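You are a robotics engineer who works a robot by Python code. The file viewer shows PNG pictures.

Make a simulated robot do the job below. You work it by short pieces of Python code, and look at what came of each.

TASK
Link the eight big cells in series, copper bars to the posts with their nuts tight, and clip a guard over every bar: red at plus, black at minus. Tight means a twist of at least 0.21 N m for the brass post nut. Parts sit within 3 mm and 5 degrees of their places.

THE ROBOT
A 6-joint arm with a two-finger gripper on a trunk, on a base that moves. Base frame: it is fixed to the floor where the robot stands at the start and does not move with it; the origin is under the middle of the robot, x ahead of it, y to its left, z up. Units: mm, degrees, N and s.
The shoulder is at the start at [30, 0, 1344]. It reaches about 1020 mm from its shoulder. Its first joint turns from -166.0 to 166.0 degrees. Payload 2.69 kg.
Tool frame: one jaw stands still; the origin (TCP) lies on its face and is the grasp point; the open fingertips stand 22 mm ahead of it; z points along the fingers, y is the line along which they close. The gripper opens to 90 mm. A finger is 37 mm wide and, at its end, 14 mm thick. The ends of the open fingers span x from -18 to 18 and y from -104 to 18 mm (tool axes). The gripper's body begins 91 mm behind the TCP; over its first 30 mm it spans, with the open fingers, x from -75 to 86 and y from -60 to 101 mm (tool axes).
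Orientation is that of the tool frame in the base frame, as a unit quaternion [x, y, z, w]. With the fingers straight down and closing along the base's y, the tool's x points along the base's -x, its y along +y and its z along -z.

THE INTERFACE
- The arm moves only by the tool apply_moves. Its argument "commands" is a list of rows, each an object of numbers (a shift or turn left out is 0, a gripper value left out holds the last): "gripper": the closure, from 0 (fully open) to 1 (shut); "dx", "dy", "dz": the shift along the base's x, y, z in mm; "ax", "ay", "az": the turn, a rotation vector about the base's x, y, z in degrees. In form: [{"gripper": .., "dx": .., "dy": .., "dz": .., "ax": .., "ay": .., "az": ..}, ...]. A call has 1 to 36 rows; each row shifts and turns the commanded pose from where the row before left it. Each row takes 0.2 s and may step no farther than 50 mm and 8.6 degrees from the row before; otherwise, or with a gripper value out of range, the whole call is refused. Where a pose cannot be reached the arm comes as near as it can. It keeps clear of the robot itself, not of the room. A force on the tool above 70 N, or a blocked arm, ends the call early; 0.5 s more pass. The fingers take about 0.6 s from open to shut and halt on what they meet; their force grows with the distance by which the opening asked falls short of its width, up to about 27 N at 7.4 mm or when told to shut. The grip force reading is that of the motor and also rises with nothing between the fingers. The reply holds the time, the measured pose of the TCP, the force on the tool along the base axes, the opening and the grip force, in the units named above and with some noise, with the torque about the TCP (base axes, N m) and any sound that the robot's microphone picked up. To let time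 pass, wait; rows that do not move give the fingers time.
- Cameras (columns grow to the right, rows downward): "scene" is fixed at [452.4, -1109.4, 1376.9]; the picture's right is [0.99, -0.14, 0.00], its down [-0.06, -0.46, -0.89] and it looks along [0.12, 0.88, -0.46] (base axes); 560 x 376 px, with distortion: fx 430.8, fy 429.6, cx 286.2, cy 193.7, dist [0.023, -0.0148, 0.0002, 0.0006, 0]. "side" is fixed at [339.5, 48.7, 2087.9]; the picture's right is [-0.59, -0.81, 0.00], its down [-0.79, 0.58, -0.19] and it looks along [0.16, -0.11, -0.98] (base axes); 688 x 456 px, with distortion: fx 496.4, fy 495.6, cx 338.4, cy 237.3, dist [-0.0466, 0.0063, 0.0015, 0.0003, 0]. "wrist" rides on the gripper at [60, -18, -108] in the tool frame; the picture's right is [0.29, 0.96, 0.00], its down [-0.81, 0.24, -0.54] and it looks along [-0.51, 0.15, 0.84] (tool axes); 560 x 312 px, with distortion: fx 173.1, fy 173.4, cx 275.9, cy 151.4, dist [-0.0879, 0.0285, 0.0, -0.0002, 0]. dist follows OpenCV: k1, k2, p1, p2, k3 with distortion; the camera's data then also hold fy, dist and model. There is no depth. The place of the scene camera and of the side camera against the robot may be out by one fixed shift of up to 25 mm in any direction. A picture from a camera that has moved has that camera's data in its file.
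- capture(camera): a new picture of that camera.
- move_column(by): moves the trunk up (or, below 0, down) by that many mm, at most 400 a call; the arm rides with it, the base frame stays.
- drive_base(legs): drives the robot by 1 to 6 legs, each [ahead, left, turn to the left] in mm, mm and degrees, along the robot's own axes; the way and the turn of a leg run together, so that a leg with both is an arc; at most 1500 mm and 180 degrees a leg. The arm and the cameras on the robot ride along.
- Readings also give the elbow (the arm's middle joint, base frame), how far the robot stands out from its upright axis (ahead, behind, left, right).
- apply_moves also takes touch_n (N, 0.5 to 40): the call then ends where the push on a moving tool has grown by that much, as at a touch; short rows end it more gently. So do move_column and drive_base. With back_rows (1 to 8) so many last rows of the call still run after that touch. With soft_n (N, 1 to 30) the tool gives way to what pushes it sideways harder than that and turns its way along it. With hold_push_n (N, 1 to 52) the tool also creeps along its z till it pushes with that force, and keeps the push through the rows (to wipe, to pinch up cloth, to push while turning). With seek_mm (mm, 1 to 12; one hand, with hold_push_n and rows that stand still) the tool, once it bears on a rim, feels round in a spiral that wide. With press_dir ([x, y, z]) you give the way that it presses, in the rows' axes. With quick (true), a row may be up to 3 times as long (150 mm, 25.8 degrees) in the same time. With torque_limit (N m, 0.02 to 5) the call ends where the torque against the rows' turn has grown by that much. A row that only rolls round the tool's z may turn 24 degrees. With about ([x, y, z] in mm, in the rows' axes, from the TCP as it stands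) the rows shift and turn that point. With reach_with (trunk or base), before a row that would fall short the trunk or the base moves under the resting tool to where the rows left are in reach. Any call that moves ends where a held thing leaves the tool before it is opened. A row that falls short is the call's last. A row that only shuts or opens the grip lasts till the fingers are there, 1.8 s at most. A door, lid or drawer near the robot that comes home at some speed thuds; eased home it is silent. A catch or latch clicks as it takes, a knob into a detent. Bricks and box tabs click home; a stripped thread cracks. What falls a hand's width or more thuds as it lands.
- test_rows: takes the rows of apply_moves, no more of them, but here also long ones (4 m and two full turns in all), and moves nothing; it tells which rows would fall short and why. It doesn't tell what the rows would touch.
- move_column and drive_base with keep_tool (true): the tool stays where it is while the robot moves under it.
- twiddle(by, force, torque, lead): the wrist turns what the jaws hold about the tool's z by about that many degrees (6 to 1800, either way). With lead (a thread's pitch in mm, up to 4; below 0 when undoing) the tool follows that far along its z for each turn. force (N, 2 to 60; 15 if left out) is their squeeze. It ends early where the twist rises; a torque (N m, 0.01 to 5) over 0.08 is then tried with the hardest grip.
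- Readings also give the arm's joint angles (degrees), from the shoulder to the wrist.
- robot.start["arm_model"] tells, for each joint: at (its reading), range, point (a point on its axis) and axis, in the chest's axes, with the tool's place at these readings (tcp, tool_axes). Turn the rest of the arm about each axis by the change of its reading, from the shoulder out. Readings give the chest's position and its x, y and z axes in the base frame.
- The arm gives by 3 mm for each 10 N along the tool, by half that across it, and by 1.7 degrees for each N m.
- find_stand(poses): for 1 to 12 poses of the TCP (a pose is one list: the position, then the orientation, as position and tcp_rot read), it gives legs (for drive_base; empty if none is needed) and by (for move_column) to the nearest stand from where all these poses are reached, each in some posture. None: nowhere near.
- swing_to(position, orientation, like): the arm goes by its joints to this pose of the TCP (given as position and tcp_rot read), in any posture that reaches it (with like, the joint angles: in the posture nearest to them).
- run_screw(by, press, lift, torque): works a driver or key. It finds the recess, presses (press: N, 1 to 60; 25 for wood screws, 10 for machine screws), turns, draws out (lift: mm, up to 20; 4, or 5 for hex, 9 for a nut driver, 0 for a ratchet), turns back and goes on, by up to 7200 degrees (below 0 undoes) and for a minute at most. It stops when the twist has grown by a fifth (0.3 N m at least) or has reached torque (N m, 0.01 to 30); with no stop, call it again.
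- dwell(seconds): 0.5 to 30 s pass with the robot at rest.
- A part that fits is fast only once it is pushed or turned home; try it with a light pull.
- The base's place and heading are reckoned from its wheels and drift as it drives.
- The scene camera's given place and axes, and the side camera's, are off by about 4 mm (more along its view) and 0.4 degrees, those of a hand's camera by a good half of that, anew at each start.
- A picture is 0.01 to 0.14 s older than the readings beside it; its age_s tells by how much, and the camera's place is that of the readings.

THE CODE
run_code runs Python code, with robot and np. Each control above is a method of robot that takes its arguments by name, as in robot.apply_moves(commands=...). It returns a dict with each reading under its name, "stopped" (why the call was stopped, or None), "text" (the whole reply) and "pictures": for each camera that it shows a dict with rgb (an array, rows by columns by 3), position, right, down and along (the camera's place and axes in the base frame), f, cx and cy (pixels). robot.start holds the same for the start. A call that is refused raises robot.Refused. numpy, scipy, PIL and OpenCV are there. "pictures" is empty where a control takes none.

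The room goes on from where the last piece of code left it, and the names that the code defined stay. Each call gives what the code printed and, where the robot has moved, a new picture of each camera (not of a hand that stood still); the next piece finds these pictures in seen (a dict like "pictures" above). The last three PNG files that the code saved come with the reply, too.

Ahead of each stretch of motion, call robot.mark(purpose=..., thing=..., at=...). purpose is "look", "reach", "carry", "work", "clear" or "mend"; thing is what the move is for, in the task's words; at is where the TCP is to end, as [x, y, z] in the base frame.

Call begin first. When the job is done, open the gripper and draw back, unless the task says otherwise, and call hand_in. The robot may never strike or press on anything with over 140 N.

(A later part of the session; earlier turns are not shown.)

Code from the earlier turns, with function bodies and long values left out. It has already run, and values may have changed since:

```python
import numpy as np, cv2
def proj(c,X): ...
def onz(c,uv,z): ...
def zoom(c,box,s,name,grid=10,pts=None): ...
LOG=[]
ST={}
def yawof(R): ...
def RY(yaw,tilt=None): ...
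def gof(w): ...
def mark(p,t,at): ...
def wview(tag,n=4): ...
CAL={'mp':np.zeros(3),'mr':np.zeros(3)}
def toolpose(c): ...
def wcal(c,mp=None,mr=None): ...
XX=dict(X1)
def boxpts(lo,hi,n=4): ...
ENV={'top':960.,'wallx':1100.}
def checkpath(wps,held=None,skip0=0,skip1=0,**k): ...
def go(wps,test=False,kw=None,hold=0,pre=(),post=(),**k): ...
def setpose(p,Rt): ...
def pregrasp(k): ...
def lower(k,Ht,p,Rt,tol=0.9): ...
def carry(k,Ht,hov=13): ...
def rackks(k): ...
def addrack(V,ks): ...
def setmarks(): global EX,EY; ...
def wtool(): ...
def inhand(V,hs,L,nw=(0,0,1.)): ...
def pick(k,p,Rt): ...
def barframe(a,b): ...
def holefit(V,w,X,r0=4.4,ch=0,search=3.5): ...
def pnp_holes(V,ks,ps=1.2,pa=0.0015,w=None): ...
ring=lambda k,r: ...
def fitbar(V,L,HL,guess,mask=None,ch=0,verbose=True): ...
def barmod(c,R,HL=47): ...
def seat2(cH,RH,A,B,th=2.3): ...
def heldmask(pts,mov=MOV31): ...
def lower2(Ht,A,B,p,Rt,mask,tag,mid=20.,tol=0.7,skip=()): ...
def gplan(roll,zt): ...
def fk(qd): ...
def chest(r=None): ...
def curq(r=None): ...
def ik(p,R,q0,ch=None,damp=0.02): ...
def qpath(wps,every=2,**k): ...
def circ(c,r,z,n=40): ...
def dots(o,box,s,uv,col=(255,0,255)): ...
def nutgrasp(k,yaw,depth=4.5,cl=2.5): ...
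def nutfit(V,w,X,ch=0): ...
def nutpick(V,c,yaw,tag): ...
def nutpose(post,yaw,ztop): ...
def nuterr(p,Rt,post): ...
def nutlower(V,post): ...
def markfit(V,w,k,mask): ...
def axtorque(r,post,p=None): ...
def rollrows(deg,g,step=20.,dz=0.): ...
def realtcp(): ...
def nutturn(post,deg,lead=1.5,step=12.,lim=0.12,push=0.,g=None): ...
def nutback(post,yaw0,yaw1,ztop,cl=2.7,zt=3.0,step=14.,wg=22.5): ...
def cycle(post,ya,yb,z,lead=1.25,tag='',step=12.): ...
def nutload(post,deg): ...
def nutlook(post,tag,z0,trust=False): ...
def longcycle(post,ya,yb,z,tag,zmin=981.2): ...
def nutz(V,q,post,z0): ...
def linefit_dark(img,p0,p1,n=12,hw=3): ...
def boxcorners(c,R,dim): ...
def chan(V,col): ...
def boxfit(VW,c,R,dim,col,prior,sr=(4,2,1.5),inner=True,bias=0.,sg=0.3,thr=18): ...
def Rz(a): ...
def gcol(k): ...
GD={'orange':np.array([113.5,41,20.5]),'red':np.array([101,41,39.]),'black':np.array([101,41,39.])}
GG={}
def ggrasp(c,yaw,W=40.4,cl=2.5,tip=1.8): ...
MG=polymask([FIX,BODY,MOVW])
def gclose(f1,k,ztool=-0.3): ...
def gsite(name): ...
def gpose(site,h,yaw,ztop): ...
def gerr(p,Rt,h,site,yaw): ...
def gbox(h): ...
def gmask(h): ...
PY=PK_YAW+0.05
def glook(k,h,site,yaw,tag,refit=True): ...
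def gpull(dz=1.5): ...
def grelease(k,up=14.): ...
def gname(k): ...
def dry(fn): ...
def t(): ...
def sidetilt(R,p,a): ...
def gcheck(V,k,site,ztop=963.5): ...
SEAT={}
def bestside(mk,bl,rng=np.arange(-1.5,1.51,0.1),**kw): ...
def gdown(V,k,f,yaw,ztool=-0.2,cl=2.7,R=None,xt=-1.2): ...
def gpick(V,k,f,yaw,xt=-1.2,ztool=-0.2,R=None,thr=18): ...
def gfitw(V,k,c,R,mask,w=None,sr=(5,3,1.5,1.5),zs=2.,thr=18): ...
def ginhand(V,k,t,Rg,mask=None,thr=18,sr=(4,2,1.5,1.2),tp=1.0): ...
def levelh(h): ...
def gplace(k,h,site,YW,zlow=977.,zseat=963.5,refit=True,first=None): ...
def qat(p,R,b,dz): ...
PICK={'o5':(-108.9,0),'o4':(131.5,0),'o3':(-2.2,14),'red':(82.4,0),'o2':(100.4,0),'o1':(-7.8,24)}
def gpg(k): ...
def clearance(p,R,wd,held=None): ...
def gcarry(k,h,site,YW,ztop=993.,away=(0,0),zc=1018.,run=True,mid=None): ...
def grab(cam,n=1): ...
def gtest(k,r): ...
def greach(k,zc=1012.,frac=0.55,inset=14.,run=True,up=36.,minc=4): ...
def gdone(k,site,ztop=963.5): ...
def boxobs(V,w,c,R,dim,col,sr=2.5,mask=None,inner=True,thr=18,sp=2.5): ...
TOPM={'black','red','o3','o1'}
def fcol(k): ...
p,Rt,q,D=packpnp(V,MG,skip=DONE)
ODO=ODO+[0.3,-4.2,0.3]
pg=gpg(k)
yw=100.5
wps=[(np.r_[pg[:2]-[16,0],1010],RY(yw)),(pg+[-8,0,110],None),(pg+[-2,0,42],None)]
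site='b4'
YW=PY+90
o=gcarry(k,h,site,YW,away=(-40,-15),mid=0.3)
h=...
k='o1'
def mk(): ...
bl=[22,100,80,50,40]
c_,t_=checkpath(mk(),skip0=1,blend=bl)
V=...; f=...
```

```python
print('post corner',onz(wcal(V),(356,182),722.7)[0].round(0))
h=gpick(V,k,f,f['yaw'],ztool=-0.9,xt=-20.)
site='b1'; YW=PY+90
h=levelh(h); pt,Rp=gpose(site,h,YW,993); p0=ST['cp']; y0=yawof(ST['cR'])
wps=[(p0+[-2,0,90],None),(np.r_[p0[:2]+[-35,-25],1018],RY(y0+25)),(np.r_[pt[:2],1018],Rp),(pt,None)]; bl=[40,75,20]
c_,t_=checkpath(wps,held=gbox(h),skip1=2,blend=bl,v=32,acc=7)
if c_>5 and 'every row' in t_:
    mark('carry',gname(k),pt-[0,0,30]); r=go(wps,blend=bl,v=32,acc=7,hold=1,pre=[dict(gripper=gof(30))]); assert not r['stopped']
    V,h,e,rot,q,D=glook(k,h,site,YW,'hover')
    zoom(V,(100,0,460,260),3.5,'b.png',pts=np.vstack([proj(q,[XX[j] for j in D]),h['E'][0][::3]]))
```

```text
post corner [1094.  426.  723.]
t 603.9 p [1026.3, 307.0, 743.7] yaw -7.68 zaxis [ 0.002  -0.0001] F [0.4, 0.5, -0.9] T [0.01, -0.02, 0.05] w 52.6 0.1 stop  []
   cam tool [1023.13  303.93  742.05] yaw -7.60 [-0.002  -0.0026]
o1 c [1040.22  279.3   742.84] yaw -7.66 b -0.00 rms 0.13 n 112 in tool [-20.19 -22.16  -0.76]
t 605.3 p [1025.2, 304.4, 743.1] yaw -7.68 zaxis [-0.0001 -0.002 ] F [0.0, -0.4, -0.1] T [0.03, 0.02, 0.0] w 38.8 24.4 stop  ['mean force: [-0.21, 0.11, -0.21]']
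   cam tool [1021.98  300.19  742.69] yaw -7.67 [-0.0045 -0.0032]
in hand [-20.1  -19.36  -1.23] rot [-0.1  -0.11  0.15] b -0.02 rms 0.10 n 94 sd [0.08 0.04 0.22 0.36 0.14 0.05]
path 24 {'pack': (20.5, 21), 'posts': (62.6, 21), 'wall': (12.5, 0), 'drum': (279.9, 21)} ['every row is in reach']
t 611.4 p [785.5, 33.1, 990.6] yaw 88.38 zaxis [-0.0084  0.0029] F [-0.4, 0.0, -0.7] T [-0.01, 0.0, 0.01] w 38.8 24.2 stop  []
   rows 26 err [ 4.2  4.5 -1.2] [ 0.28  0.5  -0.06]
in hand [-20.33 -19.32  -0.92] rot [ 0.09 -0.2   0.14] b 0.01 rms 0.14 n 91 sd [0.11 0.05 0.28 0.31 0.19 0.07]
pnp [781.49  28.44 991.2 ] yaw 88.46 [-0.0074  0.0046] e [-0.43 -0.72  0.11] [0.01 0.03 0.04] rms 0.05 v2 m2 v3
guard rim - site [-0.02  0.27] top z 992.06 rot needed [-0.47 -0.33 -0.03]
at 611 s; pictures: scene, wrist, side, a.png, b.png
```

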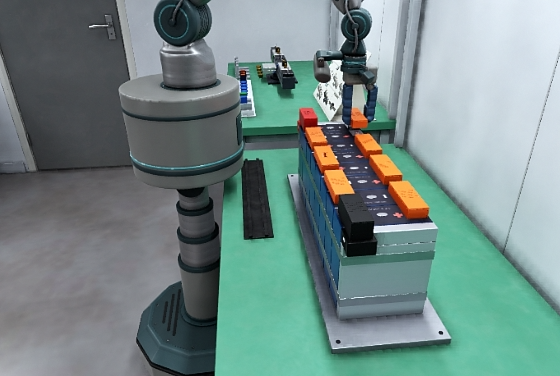

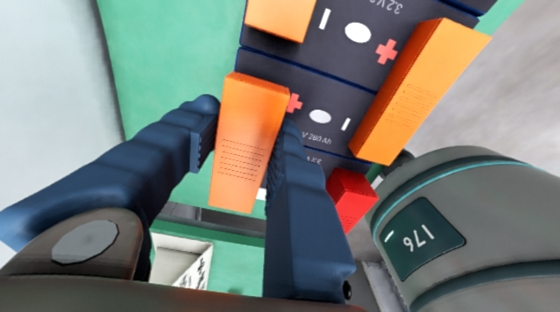

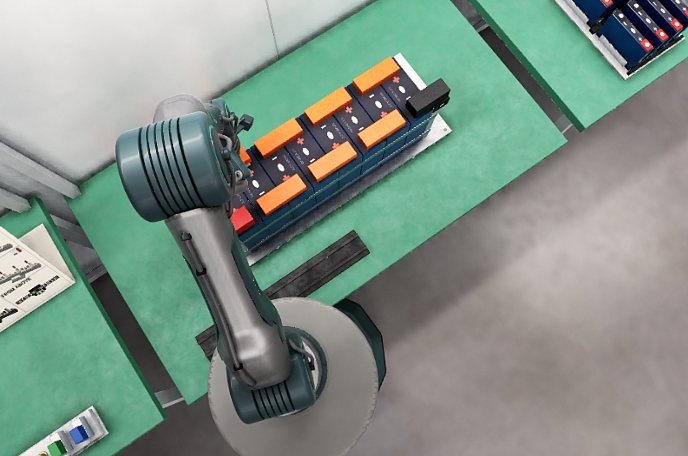

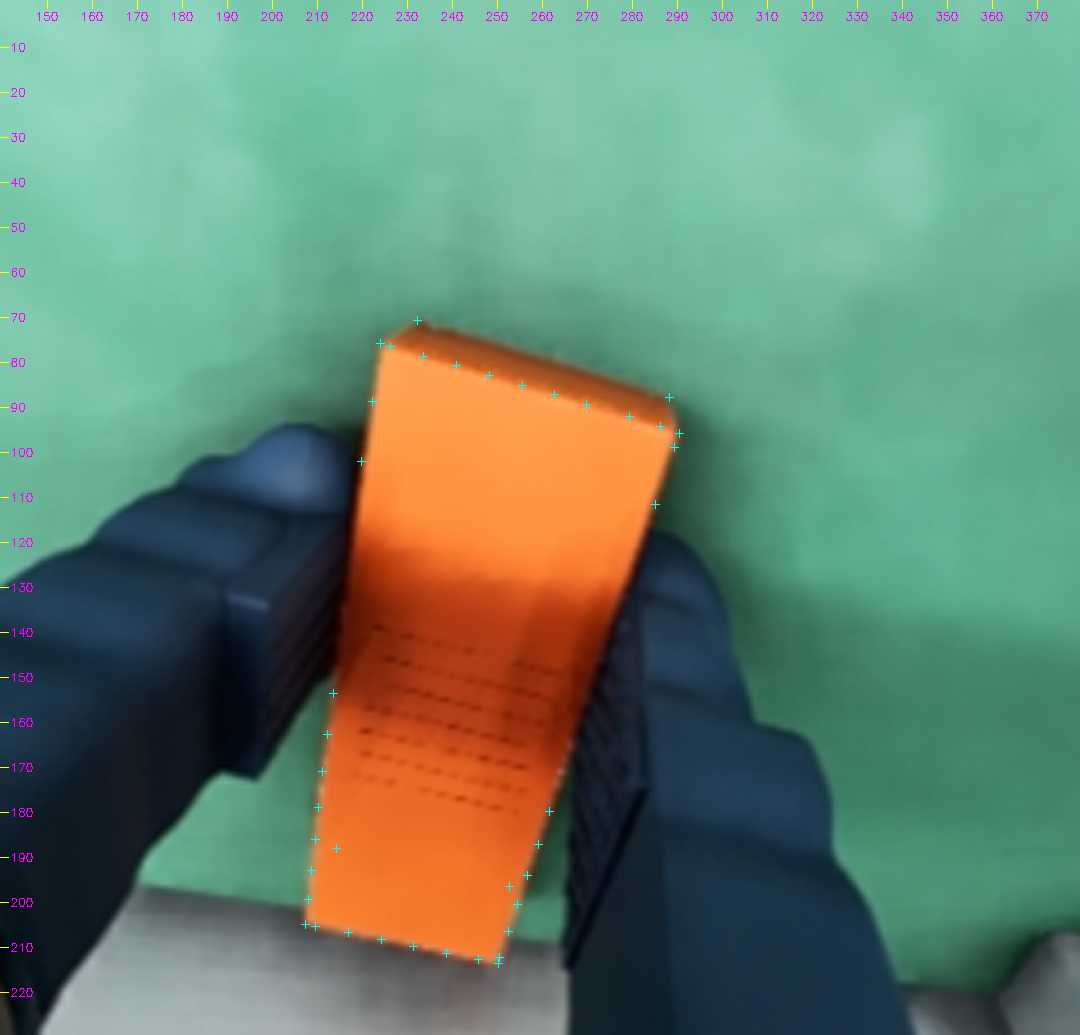

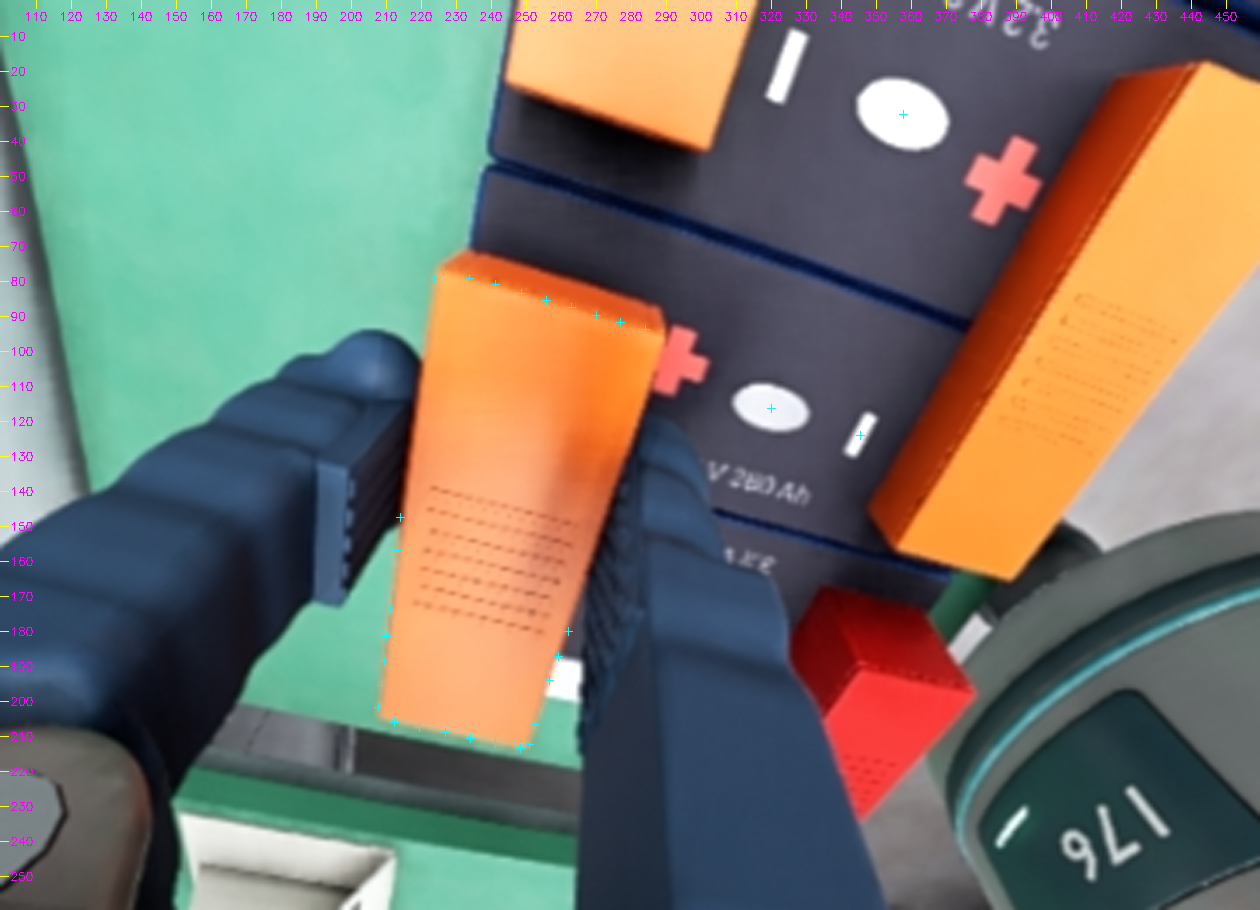

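```python
ok,h,r=gplace(k,h,site,YW,first=True)
print([ (t,x.get('t'),[l for l in x['text'].split('\n') if 'heard' in l]) for t,x in LOG if 'heard' in x.get('text','') and x.get('t',0)>213])
```

```text
guard rim - site [-0.04  0.28] top z 992.06 rot needed [-0.47 -0.4  -0.03]
t 612.5 p [784.8, 32.7, 976.9] yaw 88.38 zaxis [-0.007   0.0043] F [-0.6, -0.3, 0.5] T [-0.01, 0.03, 0.0] w 38.8 24.2 stop  []
   cam tool [783.13  30.14 976.63] yaw 88.40 [-0.0098  0.0043]
pnp [782.14  28.1  976.51] yaw 88.47 [-0.0102  0.0046] e [-0.98 -2.04 -0.11] [0.02 0.03 0.07] rms 0.03 v2 m2 v3
guard rim - site [ 0.55 -0.06] top z 977.32 rot needed [-0.47 -0.56 -0.03]
t 615.5 p [784.3, 33.3, 962.8] yaw 88.54 zaxis [ 0.0028 -0.    ] F [-1.1, 4.7, 1.0] T [-0.19, -0.26, 0.01] w 38.8 23.9 stop stopped in row 11: the force on the tool changed by as much as was asked; the commanded pose now lies on the r ['heard: snap']
   cam tool [781.37  31.34 962.02] yaw 88.50 [ 0.0009 -0.001 ]
t 616.3 p [784.2, 33.3, 962.8] yaw 88.54 zaxis [ 0.0028 -0.    ] F [0.0, 5.7, -2.6] T [-0.06, -0.06, -0.06] w 38.8 25.0 stop  ['mean force: [-0.62, 5.52, -1.95]']
   cam tool [781.37  31.33 962.02] yaw 88.51 [ 0.001  -0.0011]
PULL [-0.62, 5.52, -1.95] holds
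pnp [781.69  28.82 962.72] yaw 88.54 [ 0.0007 -0.0012] e [ 0.32 -2.5   0.71] [-0.01  0.02  0.02] rms 0.02 v2 m2
guard rim - site [0.31 0.57] top z 963.63 rot needed [-0.13  0.07 -0.1 ]
snap True holds True
[('', 428.3, ['heard: snap']), ('', 448.4, ['heard: snap']), ('', 449.2, ['heard: pop']), ('', 453.3, ['heard: snap']), ('', 456.0, ['heard: pop']), ('', 459.5, ['heard: snap']), ('', 482.6, ['heard: snap']), ('', 503.9, ['heard: snap']), ('', 524.6, ['heard: snap']), ('', 544.3, ['heard: snap']), ('', 563.2, ['heard: snap']), ('', 593.8, ['heard: snap']), ('', 615.5, ['heard: snap'])]
at 616 s; pictures: scene, wrist, side, a.png
```

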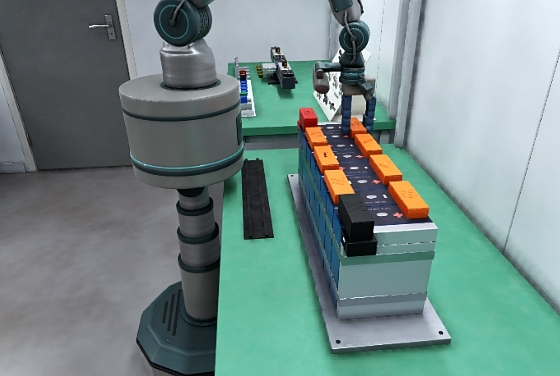

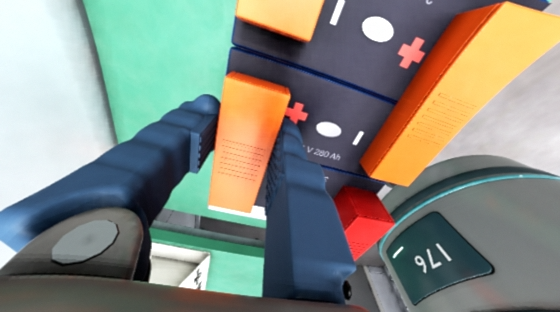

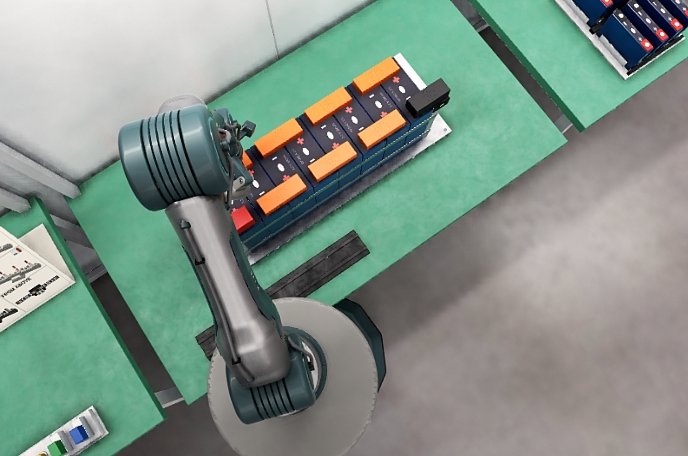

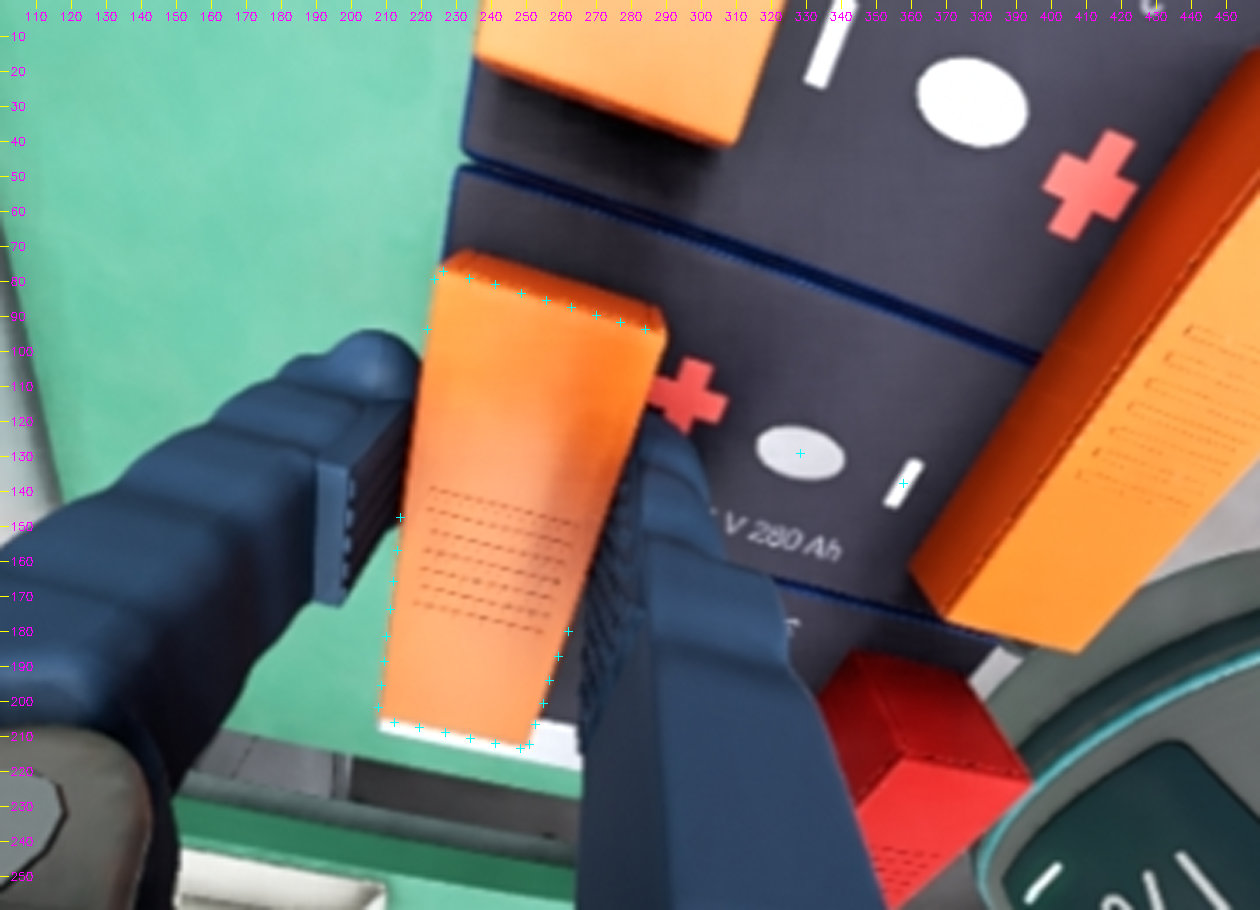

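```python
TOPM.discard('o1')
gdone('o1','b1')
pe=np.array([700,400,1100.])
wps=[(ST['cp']+[0,0,70],None),(pe,None,0.)]
c_,t_=checkpath(wps,skip0=1,blend=[45]); assert c_>8 and 'every row' in t_
mark('clear','orange guard',pe); r=go(wps,blend=[45],hold=2); print(r['text'])
S=grab('side',8); C=grab('scene',8); allp=[]
for st,col,zt in [(s,'orange',963.6) for s in('b1','b2','b3','b4','b5','b6','b7')]+[('PR','red',980.9),('PB','black',980.9)]:
    c=np.r_[gsite(st)[:2],zt]; allp.append(boxcorners(c,Rz(PY+90),GD[col])[:4])
    if col!='black':
        f=boxfit([(S,CAL['side'],None)],c,Rz(PY+90),GD[col],col,[4,4,.01,.01,.01,4,.01,.01,.01,.3],sr=(2,1.5),inner=False); print(st,col,(f['c']-c).round(1),'yaw off %.1f'%f['x'][5],'n',f['n'])
print({s:(np.round(f['c']-gsite(s),1)[:2],round(f['c'][2],1),f['x'][3:6].round(1)) for s,f in SEAT.items()})
allp=np.vstack(allp)
zoom(S,(180,40,470,290),4.5,'a.png',grid=20,pts=proj(CAL['side'],allp)); zoom(C,(280,90,460,280),6,'b.png',grid=20,pts=proj(CAL['scene'],allp));
```

```text
t 618.6 p [781.4, 32.5, 977.0] yaw 88.54 zaxis [0. 0.] F [-0.6, 0.6, 0.1] T [-0.02, 0.04, 0.01] w 52.7 0.1 stop  []
pnp [778.25  28.41 976.61] yaw 88.55 [-0.0011 -0.0005] e [ 0.79 -0.88 -0.07] [-0.    0.03  0.01] rms 0.05 v2 m2 v3
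SEATED o1 b1 off [-0.21  0.63 -1.05] top 962.45 rot [-0.54  0.14  0.1 ] rms 0.19 n 139
path 13 {'pack': (24.0, 1), 'posts': (58.0, 1), 'wall': (267.4, 1), 'drum': (214.7, 8)} ['every row is in reach']
t 622.4 p [703.6, 403.3, 1101.5] yaw 88.70 zaxis [-0.0057 -0.0028] F [-0.5, 0.1, 0.1] T [0.03, 0.0, 0.03] w 89.9 0.1 stop  ['mean force: [-0.18, -0.15, 0.04]']
   rows 15 err [3.6 3.3 1.5] [-0.13  0.29  0.16]
t: 622.4
position: [703.6, 403.3, 1101.5]
tcp_rot: [-0.699, 0.715, 0.001, -0.003]
wrist_force: [-0.5, 0.1, 0.1]
mean force: [-0.18, -0.15, 0.04]
wrist_torque: [0.03, 0.0, 0.03]
grip_width: 89.9
gripper_force: 0.1
joint angles: [-29.9, 16.4, 0.0, 125.9, 0.2, 37.9, -59.1]
elbow: [477.8, 272.8, 1610.8]
joints allow a turn about the tool's z of: [230.0, -110.0]
trunk travel left (down, up): [-303.0, 237.0]
robot x, y, heading: [317.5, 197.3, -0.0]
stands out: [496.0, 270.0, 303.0, 270.0]
chest position: [316.9, 198.9, 1233.5]
chest axes: [[1.0, -0.0008, -0.0021], [0.0008, 1.0, -0.0009], [0.0021, 0.0009, 1.0]]
b1 orange [ 1.  -0.1  0. ] yaw off 0.1 n 50
b2 orange [ 0.7 -0.3  0. ] yaw off 0.3 n 47
b3 orange [ 1.  -0.5  0. ] yaw off 0.2 n 48
b4 orange [ 0.5 -0.7 -0. ] yaw off -0.3 n 46
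b5 orange [ 1.  -1.3  0. ] yaw off 0.3 n 48
b6 orange [ 0.6 -1.1 -0. ] yaw off 0.1 n 46
b7 orange [ 1.1 -0.9  0. ] yaw off 0.2 n 46
PR red [0.  0.3 0. ] yaw off 0.4 n 42
{'b6': (array([ 0.1, -0.1]), np.float64(963.9), array([-0. ,  0.2,  0. ])), 'b2': (array([ 0.2, -0.5]), np.float64(963.2), array([0. , 0.4, 0.3])), 'b7': (array([ 0.3, -0.4]), np.float64(963.6), array([ 0.7, -0.7, -0.1])), 'b3': (array([-0.2,  0.2]), np.float64(963.5), array([-0.4, -0.1,  0.2])), 'b5': (array([ 0.1, -0.3]), np.float64(964.3), array([ 0.5, -0.7,  0.2])), 'PR': (array([-0.3, -0.5]), np.float64(981.6), array([ 0.1,  0.2, -0.1])), 'b4': (array([-0.2, -0. ]), np.float64(964.5), array([-0.6,  0.3, -0.3])), 'b1': (array([-0.2,  0.6]), np.float64(962.5), array([-0.5,  0.1,  0.1]))}
at 622 s; pictures: scene, wrist, side, a.png, b.png
```

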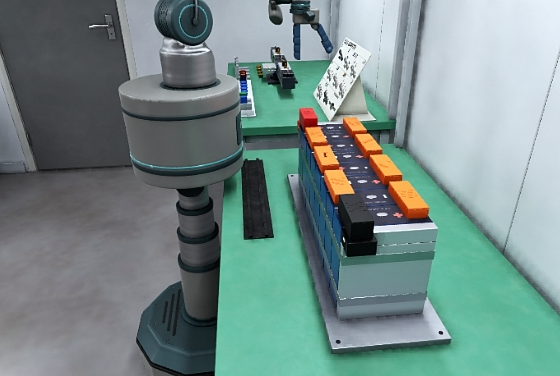

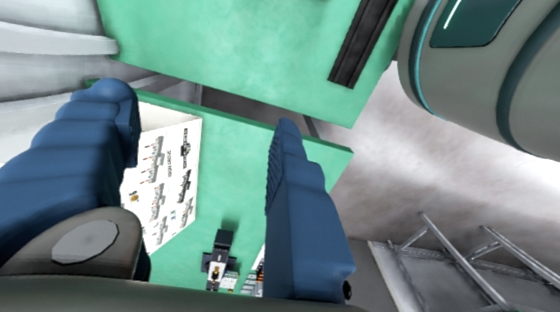

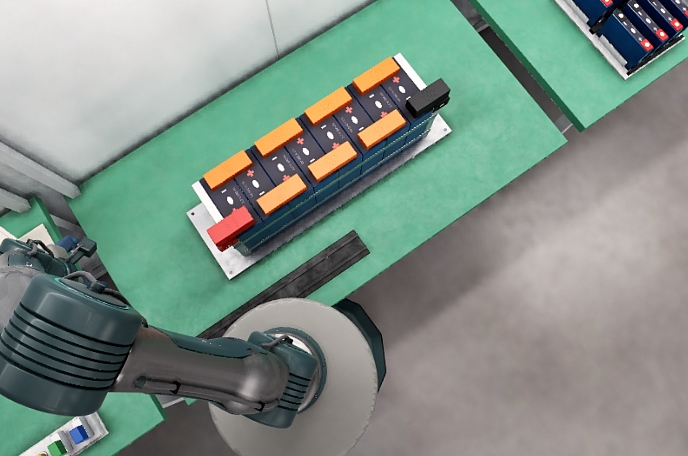

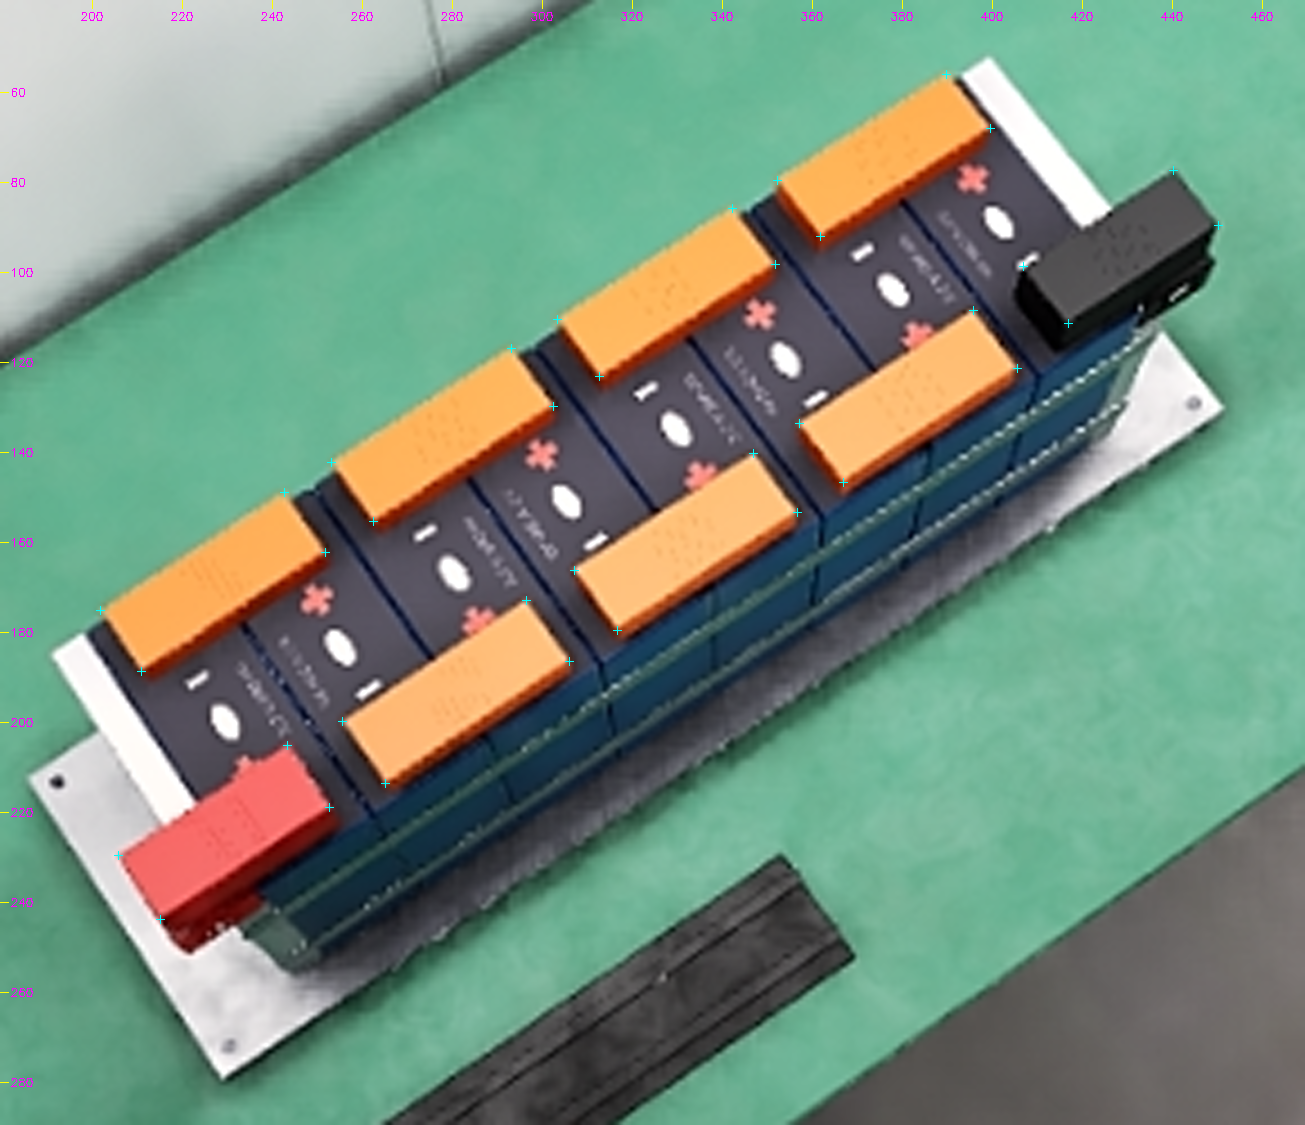

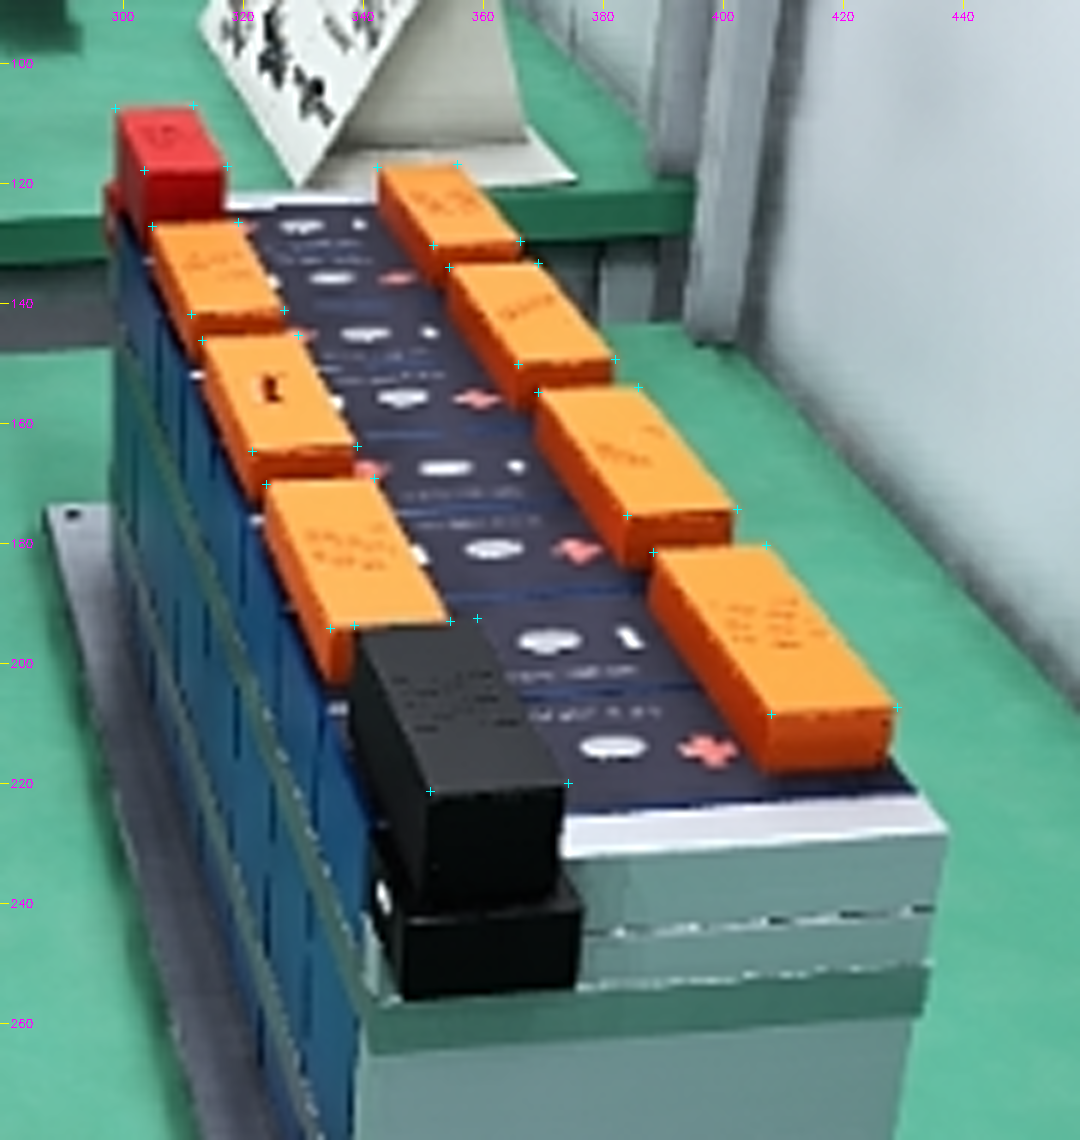

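Request:
hand_in()

```text
Handed in.
```

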